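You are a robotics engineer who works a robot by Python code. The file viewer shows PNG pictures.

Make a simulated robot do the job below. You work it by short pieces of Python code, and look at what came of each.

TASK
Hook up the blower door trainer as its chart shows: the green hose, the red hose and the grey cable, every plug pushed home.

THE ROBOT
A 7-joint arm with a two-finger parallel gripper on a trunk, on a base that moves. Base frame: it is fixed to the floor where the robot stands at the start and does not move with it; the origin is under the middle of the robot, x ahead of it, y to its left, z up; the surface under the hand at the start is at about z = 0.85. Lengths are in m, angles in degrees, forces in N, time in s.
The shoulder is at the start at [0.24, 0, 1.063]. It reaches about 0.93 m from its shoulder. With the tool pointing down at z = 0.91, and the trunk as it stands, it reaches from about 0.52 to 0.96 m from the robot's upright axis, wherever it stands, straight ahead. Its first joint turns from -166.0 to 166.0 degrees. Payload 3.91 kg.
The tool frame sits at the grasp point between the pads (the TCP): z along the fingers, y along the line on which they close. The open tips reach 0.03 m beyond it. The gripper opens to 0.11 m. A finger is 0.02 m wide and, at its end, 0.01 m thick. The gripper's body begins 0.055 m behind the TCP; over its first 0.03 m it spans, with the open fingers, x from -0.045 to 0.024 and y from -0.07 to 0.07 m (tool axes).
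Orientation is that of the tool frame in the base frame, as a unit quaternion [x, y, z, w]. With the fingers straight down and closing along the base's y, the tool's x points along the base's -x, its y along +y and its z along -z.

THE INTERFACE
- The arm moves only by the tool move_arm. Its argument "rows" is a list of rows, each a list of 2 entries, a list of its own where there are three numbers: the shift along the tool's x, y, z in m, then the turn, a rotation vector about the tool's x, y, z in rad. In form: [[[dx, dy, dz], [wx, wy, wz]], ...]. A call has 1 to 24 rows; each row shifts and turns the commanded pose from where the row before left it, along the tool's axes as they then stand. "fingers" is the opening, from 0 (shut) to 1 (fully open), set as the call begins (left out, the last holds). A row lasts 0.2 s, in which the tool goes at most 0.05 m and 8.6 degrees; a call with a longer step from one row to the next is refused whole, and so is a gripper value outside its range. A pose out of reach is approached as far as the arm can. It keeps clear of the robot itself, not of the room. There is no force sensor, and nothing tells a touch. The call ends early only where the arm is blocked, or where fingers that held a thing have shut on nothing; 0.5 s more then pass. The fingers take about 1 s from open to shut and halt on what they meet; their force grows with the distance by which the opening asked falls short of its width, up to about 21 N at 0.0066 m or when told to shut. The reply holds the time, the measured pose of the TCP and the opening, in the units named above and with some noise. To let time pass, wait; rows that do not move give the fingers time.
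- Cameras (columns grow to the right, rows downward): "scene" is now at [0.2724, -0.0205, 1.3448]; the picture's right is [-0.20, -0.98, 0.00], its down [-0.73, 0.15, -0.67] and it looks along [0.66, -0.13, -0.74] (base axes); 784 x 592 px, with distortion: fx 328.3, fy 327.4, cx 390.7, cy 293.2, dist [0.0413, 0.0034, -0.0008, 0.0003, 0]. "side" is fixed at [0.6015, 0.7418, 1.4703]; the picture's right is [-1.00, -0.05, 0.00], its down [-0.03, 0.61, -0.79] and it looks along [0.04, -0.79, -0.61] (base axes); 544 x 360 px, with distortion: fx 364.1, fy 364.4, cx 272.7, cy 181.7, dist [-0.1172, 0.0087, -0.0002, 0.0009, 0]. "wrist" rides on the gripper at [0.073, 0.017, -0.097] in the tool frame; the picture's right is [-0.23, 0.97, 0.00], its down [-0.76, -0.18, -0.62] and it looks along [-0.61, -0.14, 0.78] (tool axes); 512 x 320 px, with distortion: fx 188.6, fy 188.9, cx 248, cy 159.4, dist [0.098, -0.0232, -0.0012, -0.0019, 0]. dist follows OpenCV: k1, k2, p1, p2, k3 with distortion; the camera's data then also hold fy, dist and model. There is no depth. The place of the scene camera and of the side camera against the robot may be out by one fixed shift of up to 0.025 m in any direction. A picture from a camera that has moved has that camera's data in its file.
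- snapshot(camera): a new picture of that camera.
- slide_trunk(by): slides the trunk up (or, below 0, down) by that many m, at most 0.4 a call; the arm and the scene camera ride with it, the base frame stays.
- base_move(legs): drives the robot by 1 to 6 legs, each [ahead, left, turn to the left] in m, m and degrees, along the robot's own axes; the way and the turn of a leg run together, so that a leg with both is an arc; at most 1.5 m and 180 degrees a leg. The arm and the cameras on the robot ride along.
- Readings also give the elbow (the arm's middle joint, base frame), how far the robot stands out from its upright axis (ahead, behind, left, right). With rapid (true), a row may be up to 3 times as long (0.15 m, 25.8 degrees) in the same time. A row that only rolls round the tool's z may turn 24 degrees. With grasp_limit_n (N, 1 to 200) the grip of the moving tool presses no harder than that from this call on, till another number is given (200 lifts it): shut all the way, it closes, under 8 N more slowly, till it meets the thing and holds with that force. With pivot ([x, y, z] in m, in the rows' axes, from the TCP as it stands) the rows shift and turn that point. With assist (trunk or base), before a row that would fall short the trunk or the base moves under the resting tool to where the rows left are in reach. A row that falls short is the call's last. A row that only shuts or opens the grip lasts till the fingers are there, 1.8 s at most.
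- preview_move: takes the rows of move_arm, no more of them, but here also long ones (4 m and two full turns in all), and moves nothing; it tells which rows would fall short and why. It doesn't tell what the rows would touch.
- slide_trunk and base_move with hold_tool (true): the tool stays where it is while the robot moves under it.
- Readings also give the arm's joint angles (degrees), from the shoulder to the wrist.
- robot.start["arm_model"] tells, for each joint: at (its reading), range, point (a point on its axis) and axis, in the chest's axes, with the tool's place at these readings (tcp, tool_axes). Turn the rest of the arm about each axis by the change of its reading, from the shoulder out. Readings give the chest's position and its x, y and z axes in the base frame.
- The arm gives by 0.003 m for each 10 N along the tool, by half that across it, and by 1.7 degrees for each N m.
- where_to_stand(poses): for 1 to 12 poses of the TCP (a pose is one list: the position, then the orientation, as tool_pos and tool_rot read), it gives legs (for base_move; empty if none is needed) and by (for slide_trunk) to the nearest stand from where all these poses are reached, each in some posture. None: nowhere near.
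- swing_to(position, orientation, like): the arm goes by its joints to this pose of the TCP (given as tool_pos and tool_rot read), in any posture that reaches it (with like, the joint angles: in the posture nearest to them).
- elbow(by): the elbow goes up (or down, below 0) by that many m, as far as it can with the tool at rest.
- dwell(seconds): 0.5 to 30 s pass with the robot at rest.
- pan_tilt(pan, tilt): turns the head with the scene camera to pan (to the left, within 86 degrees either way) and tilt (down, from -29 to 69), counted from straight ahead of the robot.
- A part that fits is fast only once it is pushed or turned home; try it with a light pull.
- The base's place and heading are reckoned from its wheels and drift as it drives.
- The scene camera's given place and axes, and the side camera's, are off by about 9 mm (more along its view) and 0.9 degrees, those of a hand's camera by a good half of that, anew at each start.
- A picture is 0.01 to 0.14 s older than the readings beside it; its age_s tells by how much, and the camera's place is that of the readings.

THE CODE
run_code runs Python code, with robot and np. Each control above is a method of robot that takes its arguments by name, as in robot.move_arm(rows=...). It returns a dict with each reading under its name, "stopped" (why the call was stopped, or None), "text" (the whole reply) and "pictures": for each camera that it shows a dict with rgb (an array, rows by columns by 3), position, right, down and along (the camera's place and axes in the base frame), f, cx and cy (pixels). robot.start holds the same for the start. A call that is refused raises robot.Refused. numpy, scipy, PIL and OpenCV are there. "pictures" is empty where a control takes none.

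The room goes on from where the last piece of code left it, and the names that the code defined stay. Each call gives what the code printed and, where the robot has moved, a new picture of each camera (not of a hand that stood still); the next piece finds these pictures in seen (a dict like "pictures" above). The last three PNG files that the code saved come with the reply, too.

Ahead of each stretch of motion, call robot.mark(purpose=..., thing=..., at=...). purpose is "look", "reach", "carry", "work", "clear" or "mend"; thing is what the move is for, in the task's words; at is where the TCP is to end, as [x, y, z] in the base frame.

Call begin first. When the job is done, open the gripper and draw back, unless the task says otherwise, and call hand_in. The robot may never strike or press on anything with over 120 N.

Request:
begin()

```text
The code runs in /workdir/runs/start0.
time: 0.0
tool_pos: [0.4895, -0.3334, 1.1228]
tool_rot: [0.001, 1.0, 0.0, 0.0]
grip_width: 0.1101
joint angles: [-0.8, 103.5, 59.3, 105.2, 67.0, 114.7, 66.8]
elbow: [0.5878, -0.0258, 1.1665]
trunk travel left (down, up): [-0.578, 0.105]
robot x, y, heading: [-0.0024, -0.0027, -0.0]
stands out: [0.655, 0.34, 0.34, 0.404]
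chest position: [0.1406, 0.0, 1.0637]
chest axes: [[1.0, 0.0, 0.0], [0.0, 1.0, 0.0], [0.0, 0.0, 1.0]]
head pan, tilt: [-11.3, 47.8]
at 0 s; pictures: scene, wrist, side
```

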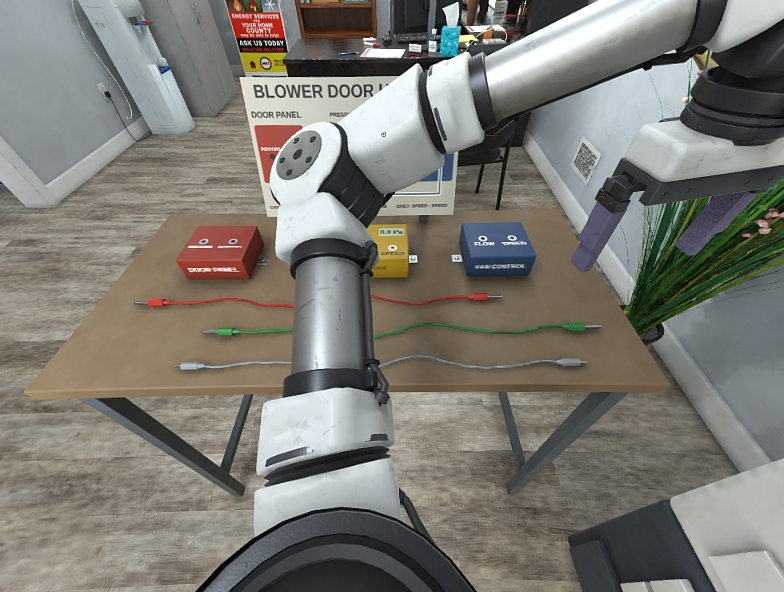

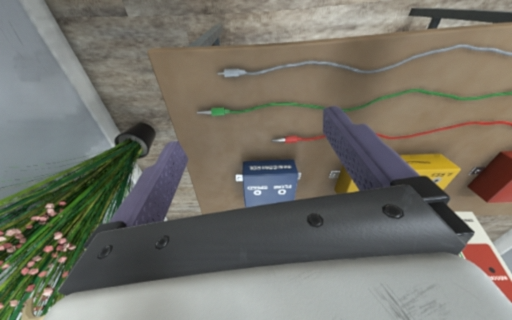

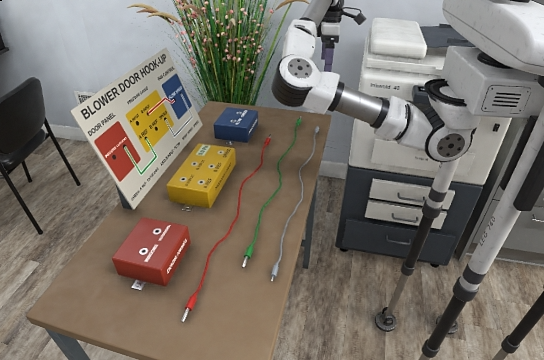

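```python
from PIL import Image
import cv2
print(robot.start.keys())
P=robot.start['pictures']
for k,v in P.items(): print(k,{a:(b if a!='rgb' else b.shape) for a,b in v.items()})
print(robot.start['arm_model'])
def crop(p,box,s,name):
    im=Image.fromarray(p['rgb'].astype(np.uint8)).crop(box)
    im=im.resize((im.width*s,im.height*s),Image.BICUBIC); im.save(name)
crop(P['side'],(60,30,280,230),5,'a.png')
crop(P['scene'],(160,60,560,300),3,'b.png')
crop(P['side'],(90,100,340,340),5,'c.png')
```

```text
dict_keys(['stopped', 'text', 'time', 'tool_pos', 'tool_rot', 'grip_width', 'joint angles', 'elbow', 'trunk travel left (down, up)', 'robot x, y, heading', 'stands out', 'chest position', 'chest axes', 'head pan, tilt', 'pictures', 'arm_model'])
scene {'position': array([ 0.2724, -0.0205,  1.3448]), 'right': array([-0.1959, -0.9806,  0.    ]), 'down': array([-0.7262,  0.1451, -0.672 ]), 'along': array([ 0.659 , -0.1316, -0.7406]), 'f': 328.3, 'cx': 390.7, 'cy': 293.2, 'fy': 327.4, 'dist': array([ 0.0413,  0.0034, -0.0008,  0.0003,  0.    ]), 'model': 'radial', 'age_s': 0.044, 'rgb': (592, 784, 3)}
wrist {'position': array([ 0.4163, -0.3166,  1.2201]), 'right': array([2.272e-01, 9.738e-01, 3.000e-04]), 'down': array([ 0.7613, -0.1777,  0.6236]), 'along': array([ 0.6074, -0.1415, -0.7817]), 'f': 188.6, 'cx': 248.0, 'cy': 159.4, 'fy': 188.9, 'dist': array([ 0.098 , -0.0232, -0.0012, -0.0019,  0.    ]), 'model': 'radial', 'age_s': 0.036, 'rgb': (320, 512, 3)}
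side {'position': array([0.6015, 0.7418, 1.4703]), 'right': array([-0.9988, -0.0499,  0.    ]), 'down': array([-0.0304,  0.6078, -0.7935]), 'along': array([ 0.0396, -0.7925, -0.6085]), 'f': 364.1, 'cx': 272.7, 'cy': 181.7, 'fy': 364.4, 'dist': array([-0.1172,  0.0087, -0.0002,  0.0009,  0.    ]), 'model': 'radial', 'age_s': 0.027, 'rgb': (360, 544, 3)}
{'at': [-0.79, 103.53, 59.34, 105.17, 66.96, 114.66, 66.8], 'range': [[-164.0, 164.0], [-66.0, 124.0], [-147.0, 147.0], [2.0, 147.0], [-164.0, 164.0], [-115.0, 115.0], [-172.0, 172.0]], 'point': [[0.1, 0.0, 0.1], [0.1, 0.0, 0.0], [0.205, 0.0014, 0.0253], [0.4462, -0.0256, 0.1017], [0.437, -0.1293, 0.1623], [0.3493, -0.3337, 0.2645], [0.3493, -0.3338, 0.1945]], 'axis': [[0.0, 0.0, -1.0], [0.0138, -0.9999, 0.0], [0.9721, 0.0134, 0.234], [0.2083, -0.5072, -0.8363], [-0.3582, -0.8352, 0.4173], [0.919, -0.3942, -0.0001], [-0.0001, -0.0001, -1.0]], 'slides': [False, False, False, False, False, False, False], 'tcp': [0.3493, -0.3338, 0.0595], 'tool_axes': [[-1.0, 0.0002, 0.0001], [0.0002, 1.0, -0.0001], [-0.0001, -0.0001, -1.0]]}
at 0 s; pictures: a.png, b.png, c.png
```

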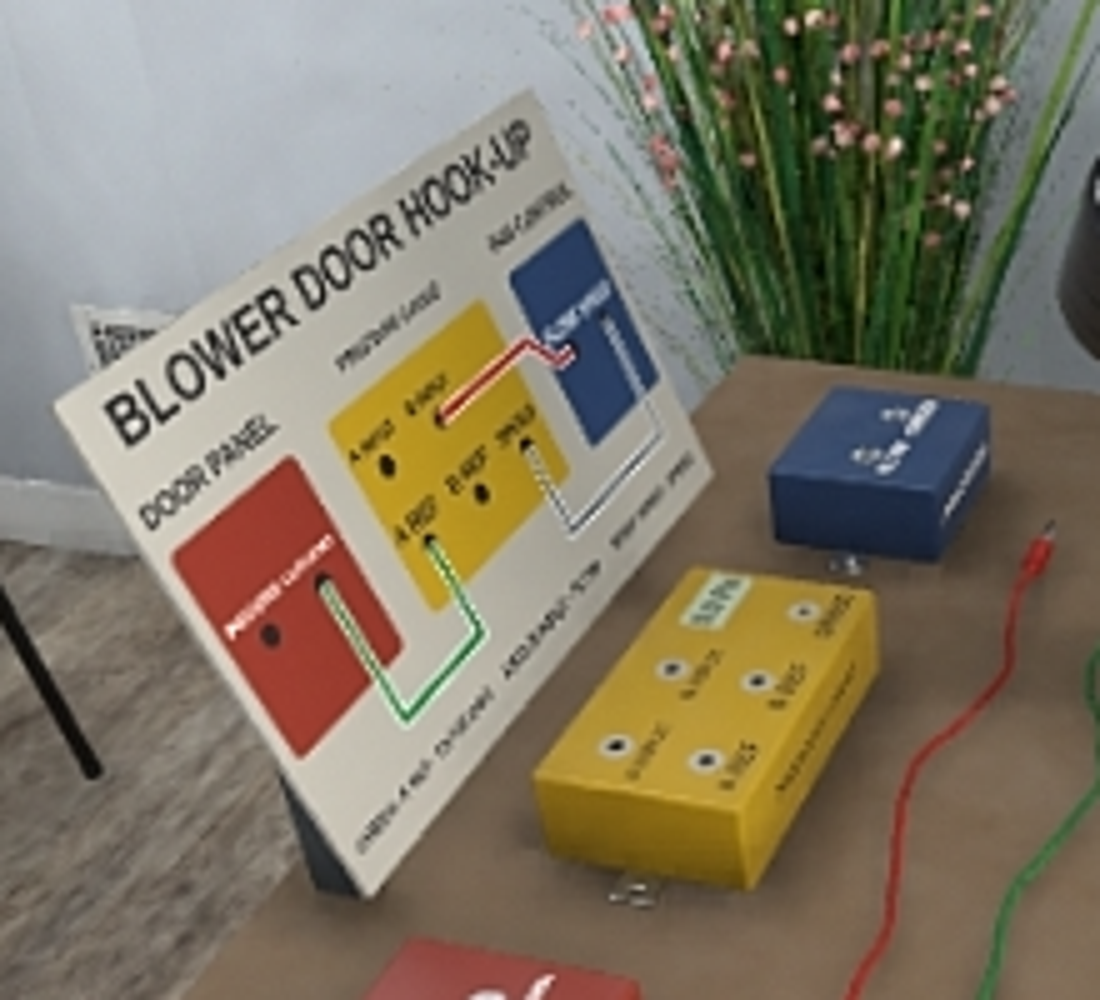

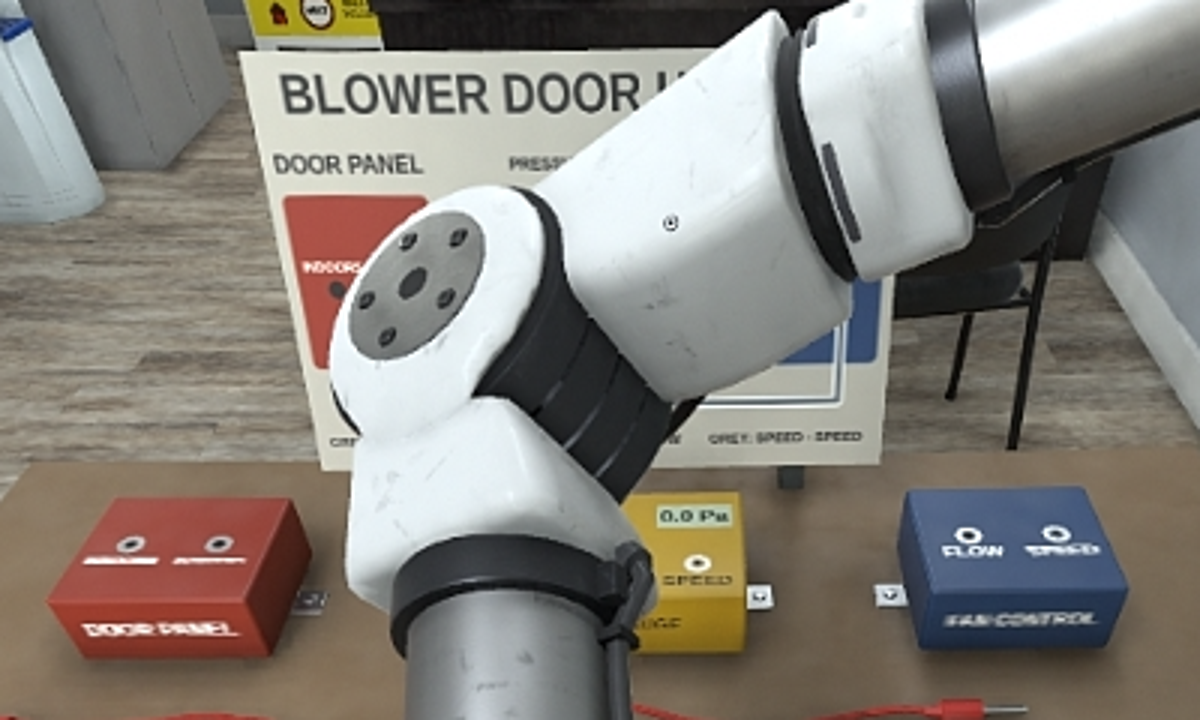

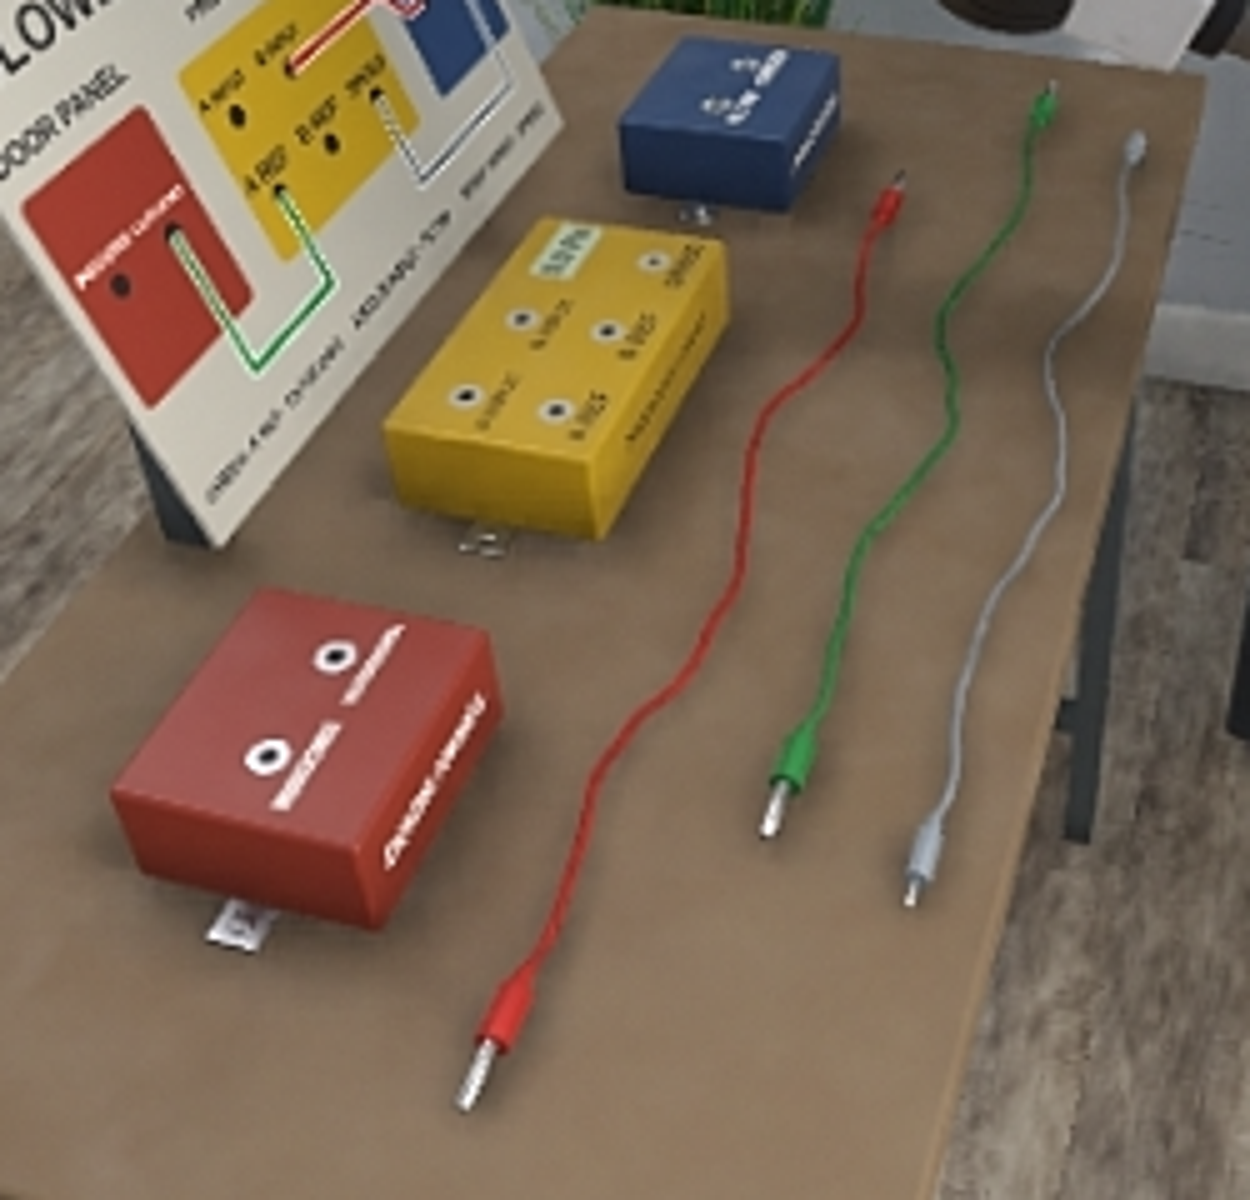

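```python
from scipy.spatial.transform import Rotation as Rot
from scipy.optimize import least_squares
np.set_printoptions(precision=4,suppress=True,linewidth=160)
def K(p): return np.array([[p['f'],0,p['cx']],[0,p['fy'],p['cy']],[0,0,1.]])
def Rc(p):
    M=np.array([p['right'],p['down'],p['along']]).T
    u,s,vt=np.linalg.svd(M); return u@vt
def ray(p,uv):
    n=cv2.undistortPointsIter(np.array([[uv]],float),K(p),np.array(p['dist'],float),None,None,(3,50,1e-9))[0,0]
    d=Rc(p)@np.array([n[0],n[1],1]); return d/np.linalg.norm(d)
def onz(p,uv,z):
    d=ray(p,uv); o=np.array(p['position']); return o+d*(z-o[2])/d[2]
def proj(p,X):
    X=np.atleast_2d(X); c=(X-np.array(p['position']))@Rc(p)
    return cv2.projectPoints(c.astype(float),np.zeros(3),np.zeros(3),K(p),np.array(p['dist'],float))[0][:,0,:].squeeze()
def tri(obs):
    A=np.zeros((3,3));b=np.zeros(3)
    for p,uv in obs:
        d=ray(p,uv);M=np.eye(3)-np.outer(d,d);A+=M;b+=M@np.array(p['position'])
    X=np.linalg.solve(A,b); return X,[np.round(proj(p,X)-uv,1) for p,uv in obs]
def snap(cam,n=6):
    rs=[robot.snapshot(camera=cam) for i in range(n)]
    p=dict(rs[-1]['pictures'][cam]); p['rgb']=np.mean([r['pictures'][cam]['rgb'].astype(float) for r in rs],0)
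    for k in ('position','right','down','along'): p[k]=np.mean([r['pictures'][cam][k] for r in rs],0)
    p['rs']=[{k:v for k,v in r.items() if k!='pictures'} for r in rs]
    return p
from PIL import ImageDraw
def zoom(p,box,s,grid=10,marks=(),gain=1):
    im=Image.fromarray(np.clip(p['rgb']*gain,0,255).astype(np.uint8)).crop(box)
    im=im.resize((im.width*s,im.height*s),Image.BICUBIC); d=ImageDraw.Draw(im)
    if grid:
        for u in range(-(-box[0]//grid)*grid,box[2],grid):
            x=(u-box[0]+.5)*s; d.line([x,0,x,6],fill='cyan'); d.text((x+2,6),str(u),fill='cyan')
        for v in range(-(-box[1]//grid)*grid,box[3],grid):
            y=(v-box[1]+.5)*s; d.line([0,y,6,y],fill='cyan'); d.text((8,y-5),str(v),fill='cyan')
    for m in marks:
        x=(m[0]-box[0]+.5)*s;y=(m[1]-box[1]+.5)*s
        d.line([x-4,y,x+4,y],fill='magenta');d.line([x,y-4,x,y+4],fill='magenta')
    return im
def sheet(ims,cols,name):
    w=max(i.width for i in ims);h=max(i.height for i in ims);rows=-(-len(ims)//cols)
    S=Image.new('RGB',(w*cols,h*rows))
    for k,i in enumerate(ims): S.paste(i,((k%cols)*w,(k//cols)*h))
    S.save(name)
S0=snap('scene');D0=snap('side');W0=snap('wrist')
print(S0['rs'][-1]); print(W0['rs'][-1]['text'])
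def bx(u,v,w=25,h=15): return (int(u-w),int(v-h),int(u+w),int(v+h))
sheet([zoom(S0,bx(*c),10) for c in [(153,302),(486,297),(222,331),(582,326),(190,365),(570,362),(218,243),(497,240)]],2,'a.png')
sheet([zoom(D0,bx(*c,20,20),10) for c in [(189,306),(268,140),(247,256),(299,122),(274,272),(317,130),(150,241),(200,178),(212,160),(236,117)]],4,'b.png')
zoom(W0,(180,50,400,220),5).save('c.png')
```

```text
{'stopped': None, 'text': 'taken', 'taken': ''}
taken
at 0 s; pictures: a.png, b.png, c.png
```

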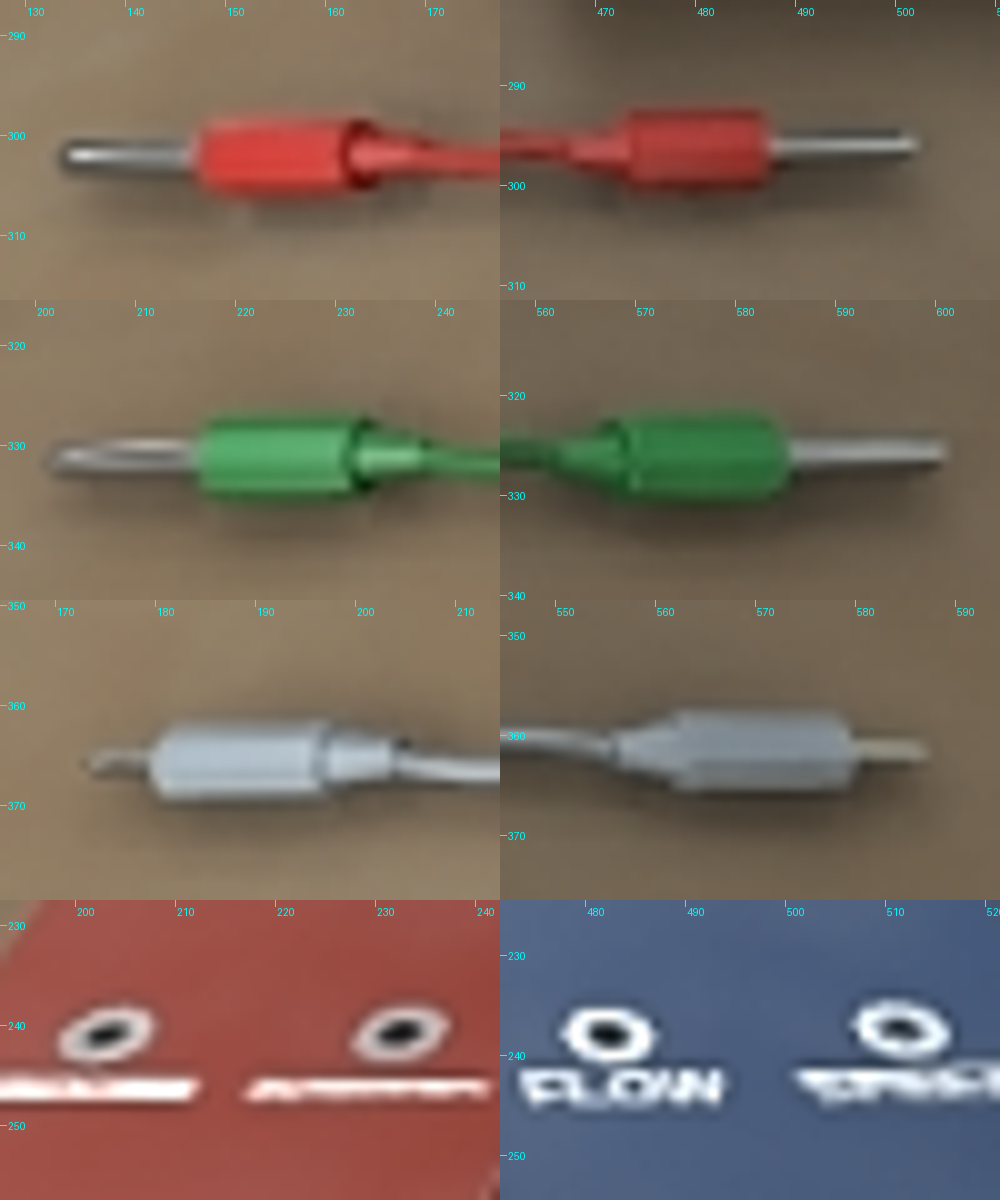

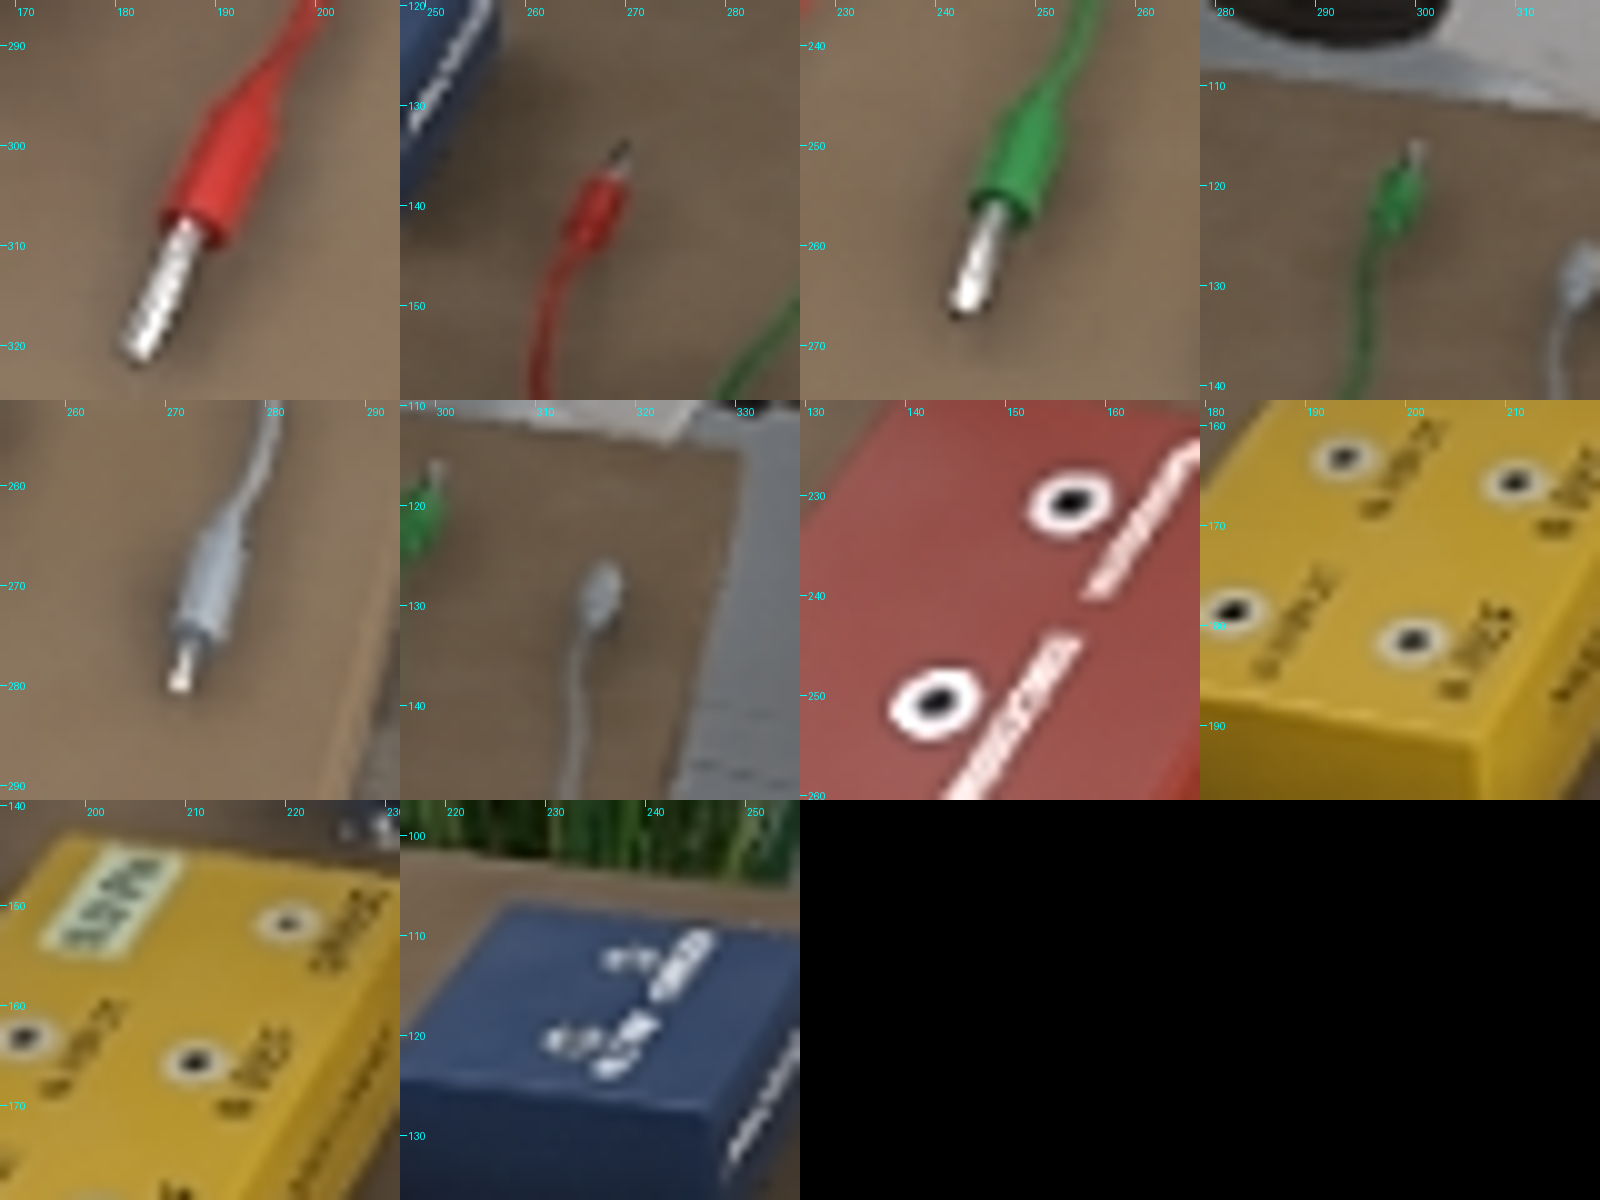

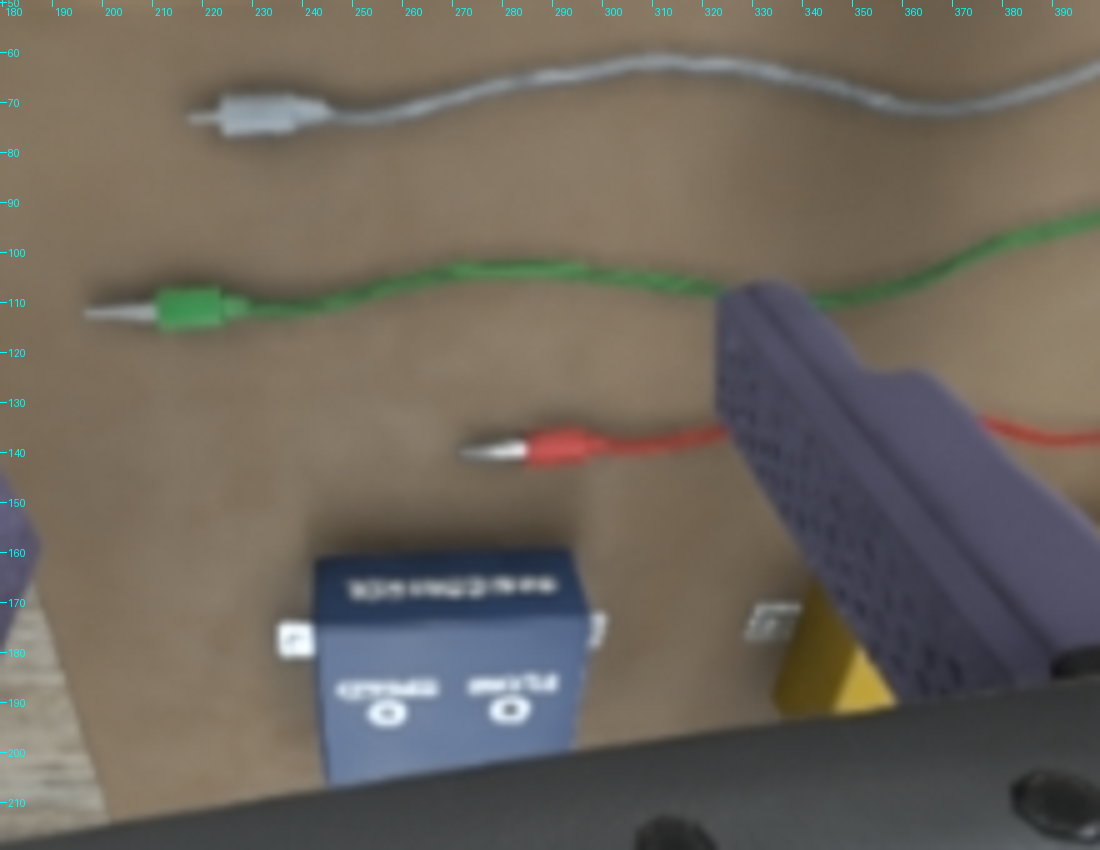

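```python
O0={
'rL_tip':[(S0,(133.8,302.2)),(D0,(182.2,321))],
'rL_face':[(S0,(147.5,302.2)),(D0,(187.6,308))],
'rR_tip':[(S0,(502.2,296.2)),(D0,(270,134)),(W0,(271.5,140.2))],
'rR_face':[(S0,(487,296.2)),(W0,(285,139.5))],
'gL_tip':[(S0,(201.7,331.2)),(D0,(243,266))],
'gL_face':[(S0,(216.8,331.1)),(D0,(246.2,256.3))],
'gR_tip':[(S0,(601,325.7)),(D0,(300.3,115.8)),(W0,(196.5,112.2))],
'gR_face':[(S0,(584.5,325.8)),(W0,(211,111.6))],
'yL_tip':[(S0,(173.4,365.8)),(D0,(271.3,280))],
'yL_face':[(S0,(180.7,365.6)),(D0,(272.7,275.3))],
'yR_tip':[(S0,(587,361.6)),(W0,(217.3,73))],
'yR_face':[(S0,(579,361.4)),(W0,(223.8,72.6))],
'IND':[(S0,(203,240.9)),(D0,(143,250.7))],
'OUT':[(S0,(232.5,240.7)),(D0,(156.5,230.7))],
'FLOW':[(S0,(482.2,237.9)),(D0,(232.8,120.6)),(W0,(281.5,191.3))],
'FSP':[(S0,(511.5,237.3)),(D0,(238.5,112.3)),(W0,(257,192.1))],
'GSP':[(S0,(392.3,247.3)),(D0,(220.3,151.8))],
}
for k,o in O0.items(): print(k,*tri(o))
for k,uv in dict(AREF=(200.7,181.5),AIN=(182.7,178.7),BIN=(193.8,163.2),BREF=(211,165.7),GSP=(220.3,151.8)).items(): print(k,onz(D0,uv,0.9))
for uv in [(25,392),(668,385),(168,214),(560,209)]: print(onz(S0,uv,0.85))
for a,b in [((240,77),(71,110)),((267,216),(134,209)),((453,214),(203,125))]: print('chart',tri([(S0,a),(D0,b)]))
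zoom(S0,(560,0,784,290),4,grid=20).save('a.png');zoom(D0,(260,0,400,120),7,grid=20).save('b.png');zoom(W0,(0,0,512,320),3,grid=20).save('c.png')
```

```text
rL_tip [0.7876 0.3816 0.8537] [array([ 0.8, -1.8]), array([1.5, 1.3])]
rL_face [0.7818 0.355  0.856 ] [array([ 1. , -2.4]), array([1.9, 1.7])]
rR_tip [ 0.66   -0.3209  0.8542] [array([-1.9, -0.7]), array([1.1, 0.3]), array([-1.3,  0.9])]
rR_face [ 0.6554 -0.2884  0.865 ] [array([-0.1, -0.3]), array([-0.1, -0.2])]
gL_tip [0.6874 0.2434 0.8556] [array([ 0.8, -1.8]), array([1.2, 1. ])]
gL_face [0.6827 0.217  0.8561] [array([ 0.9, -2.2]), array([1.4, 1.2])]
gR_tip [ 0.5573 -0.4619  0.8541] [array([-3.6, -0.5]), array([ 0.9, -0.1]), array([-2. ,  0.7])]
gR_face [ 0.5523 -0.4232  0.8721] [array([-0.9, -1.1]), array([-0.7, -1.1])]
yL_tip [0.6244 0.2758 0.8539] [array([ 1.2, -2.4]), array([1.6, 1.1])]
yL_face [0.622  0.2641 0.8544] [array([ 1.2, -2.5]), array([1.6, 1.2])]
yR_tip [ 0.4908 -0.3903  0.8647] [array([-1.6, -1.5]), array([-1.2, -1.7])]
yR_face [ 0.4935 -0.3791  0.8634] [array([-1.2, -1.2]), array([-0.9, -1.3])]
IND [0.8931 0.2567 0.9032] [array([ 0.4, -1.8]), array([1.2, 1.5])]
OUT [0.882  0.1973 0.9034] [array([ 0.4, -1.7]), array([1.1, 1.3])]
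FLOW [ 0.7837 -0.3188  0.9029] [array([-1.3,  0.3]), array([0.7, 0.3]), array([-0.9,  1.2])]
FSP [ 0.7724 -0.379   0.9033] [array([-1.6,  0.3]), array([0.7, 0.3]), array([-1. ,  1.2])]
GSP [ 0.7948 -0.1287  0.9025] [array([ 0.2, -0.8]), array([0.4, 0.5])]
AREF [0.8248 0.0076 0.9   ]
AIN [ 0.875 -0.002  0.9  ]
BIN [ 0.8615 -0.0741  0.9   ]
BREF [ 0.8112 -0.0644  0.9   ]
GSP [ 0.7972 -0.1352  0.9   ]
[0.6208 0.4816 0.85  ]
[ 0.4338 -0.4996  0.85  ]
[1.0898 0.3925 0.85  ]
[ 0.9172 -0.599   0.85  ]
chart (array([1.0427, 0.114 , 1.1521]), [array([-0.1, -2.2]), array([0.7, 1.6])])
chart (array([0.9579, 0.1308, 0.9045]), [array([ 0.2, -1.3]), array([0.7, 1. ])])
chart (array([ 0.8799, -0.2886,  0.9028]), [array([-0.1,  0.3]), array([-0.1, -0.2])])
at 0 s; pictures: a.png, b.png, c.png
```

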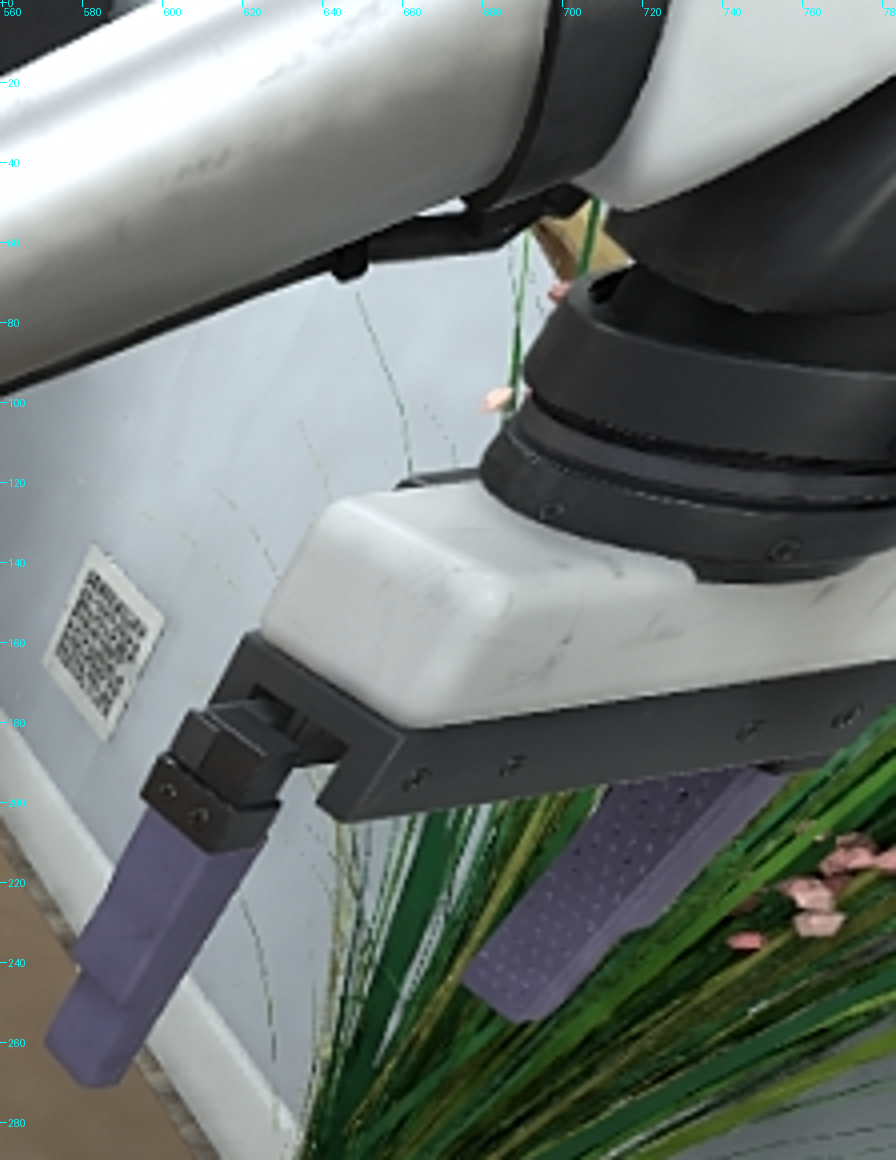

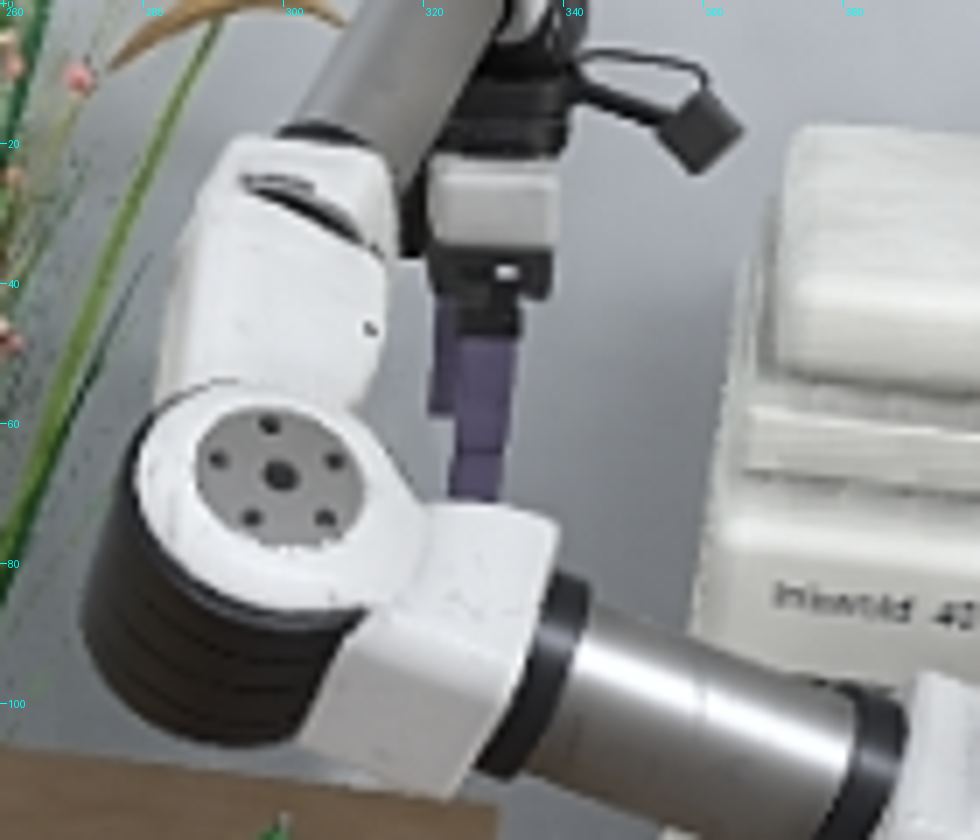

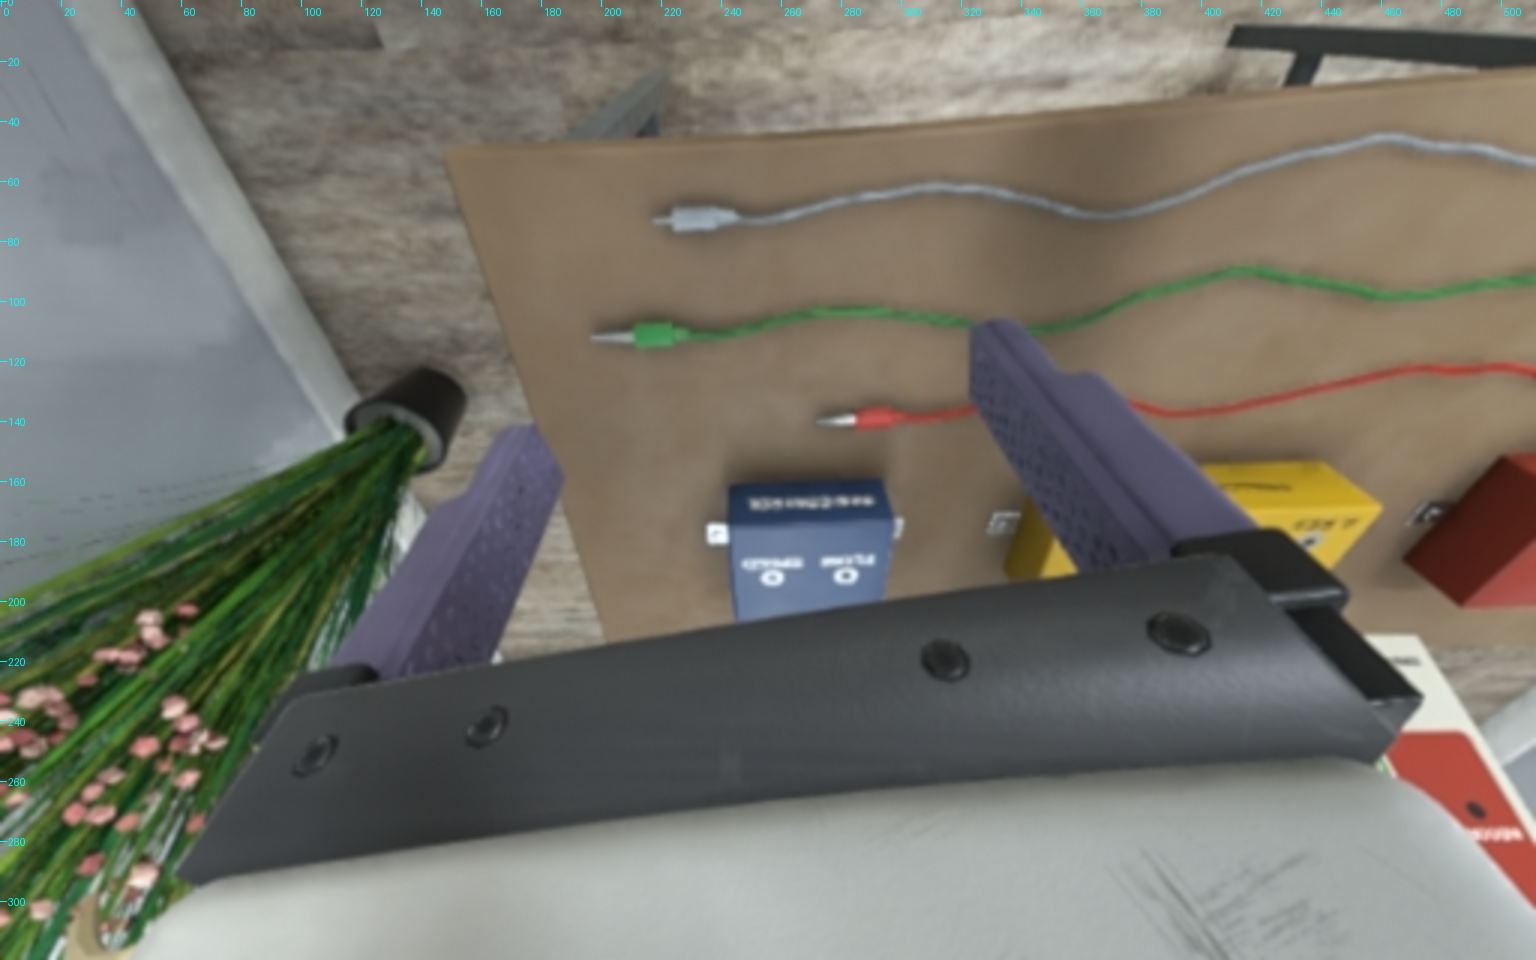

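```python
from scipy.spatial.transform import Slerp
from scipy.interpolate import CubicSpline, PchipInterpolator
ang=np.radians(-10.5); U=np.array([np.cos(ang),np.sin(ang),0]);V=np.array([-np.sin(ang),np.cos(ang),0]);Z=np.array([0,0,1.])
def uv(X): return np.array([X@U,X@V,X[2]])
def xy(u,v,z): return u*U+v*V+z*Z
def ori(psi,t,r=0):
    return Rot.from_euler('z',psi,degrees=True)*Rot.from_euler('x',r,degrees=True)*Rot.from_euler('y',-t,degrees=True)*Rot.from_quat([0,1,0,0])
print(ori(0,45).as_matrix())
def rows_of(poses,cur):
    rows=[];p,R=cur
    for q,Q in poses:
        rows.append([R.inv().apply(q-p).tolist(),(R.inv()*Q).as_rotvec().tolist()]);p,R=q,Q
    return rows
CMD=(np.array([0.4899,-0.3338,1.1232]),ori(0,0))
G=np.array([-0.0055,0,0.0255])
def at(X,R,g=None): return (np.array(X)-R.apply(G if g is None else g),R)
pl=dict(gR=([0.565,-0.418,0.857],79.5),gL=([0.680,0.203,0.857],-100.5),rL=([0.779,0.34,0.857],-100.5),rR=([0.668,-0.277,0.857],79.5),yL=([0.619,0.249,0.857],-100.5),yR=([0.50,-0.368,0.857],79.5))
so=dict(AREF=([0.8248,0.0076,0.92],0),OUT=([0.882,0.1973,0.92],-10),BIN=([0.8615,-0.0741,0.92],20),FLOW=([0.7837,-0.3188,0.92],0),GSP=([0.795,-0.13,0.92],0),FSP=([0.7724,-0.379,0.92],15))
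def pp(k,dz=0):
    if k in pl: return at(np.array(pl[k][0])+dz*Z,ori(pl[k][1],-45))
    return at(np.array(so[k][0])+dz*Z,ori(so[k][1],45))
seq=[pp('gR',.06),pp('gR'),pp('gR',.1),pp('AREF',.06),pp('AREF'),pp('AREF',.1),pp('gL',.08),pp('gL'),pp('gL',.1),pp('OUT',.06),pp('OUT'),pp('OUT',.1),pp('rL',.08),pp('rL')]
print(robot.preview_move(rows=rows_of(seq,CMD))['text'])
print(robot.where_to_stand(poses=[list(pp(k)[0])+list(pp(k)[1].as_quat()) for k in list(pl)+list(so)])['text'])
for i in range(3):
    w=robot.snapshot(camera='wrist')['pictures']['wrist'];print(w['position'],w['along'],w['rgb'][100,100:103].ravel())
AM=robot.start['arm_model'];CH=np.array([0.1406,0,1.0637])
def fk(q):
    R=Rot.identity();t=np.zeros(3);pts=[]
    for i in range(7):
        p=np.array(AM['point'][i]);pts.append(R.apply(p)+t+CH)
        r=Rot.from_rotvec(np.array(AM['axis'][i])*np.radians(q[i]-AM['at'][i]))
        t=t+R.apply(p-r.apply(p));R=R*r
    return R.apply(AM['tcp'])+t+CH,R*Rot.from_matrix(np.array(AM['tool_axes']).T),pts
lo,hi=np.array(AM['range']).T
def ik(P_,q0):
    def f(q):
        p,R,_=fk(q);return np.r_[(p-P_[0])*1000,(R*P_[1].inv()).as_rotvec()*300,(q-q0)*0.01]
    s=least_squares(f,np.clip(q0,lo+.01,hi-.01),bounds=(lo,hi));return s.x,np.linalg.norm(s.fun[:6])
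q=np.array(AM['at']);cur=CMD
for k in ['gR','AREF','gL','OUT','rL','BIN','rR','FLOW','yL','GSP','yR','FSP']:
    T=pp(k);sl=Slerp([0,1],Rot.concatenate([cur[1],T[1]]));em=0
    for s in np.linspace(0,1,7)[1:]:
        q,e=ik((cur[0]*(1-s)+T[0]*s+0.1*np.sin(np.pi*s)*Z,sl(s)),q);em=max(e,em)
    cur=T;print(k,q.round(0),round(em,2),fk(q)[2][3])
```

```text
[[-0.7071  0.      0.7071]
 [ 0.      1.      0.    ]
 [-0.7071  0.     -0.7071]]
would fall short: row 7, 8, 9, 10, 13, 14 (row 7: joint 7 at its end (1 is at the shoulder); short by 0.134 m and 73.0 degrees; another posture of the arm reaches the last pose; with assist the robot looks for a place from which the rows are in reach)
legs: []
by: 0.0
[ 0.4163 -0.3166  1.2201] [ 0.6074 -0.1415 -0.7817] [107 110 107  91  92  88  73  73  67]
[ 0.4163 -0.3166  1.2201] [ 0.6074 -0.1415 -0.7817] [112 113 112  95  95  93  78  76  72]
[ 0.4163 -0.3166  1.2201] [ 0.6074 -0.1415 -0.7817] [112 114 112  95  95  93  77  76  71]
gR [-20.  65.  80. 116. 101.  65.  11.] 0.0 [0.5606 0.0822 0.9163]
AREF [-61.  91.  88. 121. 129.  69. 113.] 0.0 [0.4438 0.2991 1.0724]
gL [-33. 124. 147. 131. 119.  80. 172.] 137.92 [0.5139 0.1577 1.2405]
OUT [-74.  97.  94.  97.  97.  42. 160.] 148.47 [0.3733 0.334  1.1048]
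rL [-50. 124. 147. 118. 141.  62. 172.] 197.55 [0.4562 0.2304 1.2405]
BIN [-37. 107. 101. 108. 122.  77.  81.] 162.01 [0.5384 0.1783 1.1655]
rR [-40.  75.  85. 109.  77.  62.  37.] 0.0 [0.5305 0.1966 0.9735]
FLOW [-10. 110. 103. 105. 120.  78.  78.] 0.0 [0.583  0.0278 1.1771]
yL [-43. 124. 147. 139. 126.  83. 172.] 130.19 [0.4857 0.1988 1.2405]
GSP [-43.  91.  88. 122. 133.  84.  98.] 117.77 [0.5293 0.2178 1.0684]
yR [-28.  55.  80. 132. 108.  74.   6.] 0.0 [0.5185 0.111  0.8604]
FSP [  5. 101.  99.  89. 122.  96.  72.] 0.0 [ 0.5912 -0.064   1.1256]
at 0 s; pictures: scene, wrist, side
```

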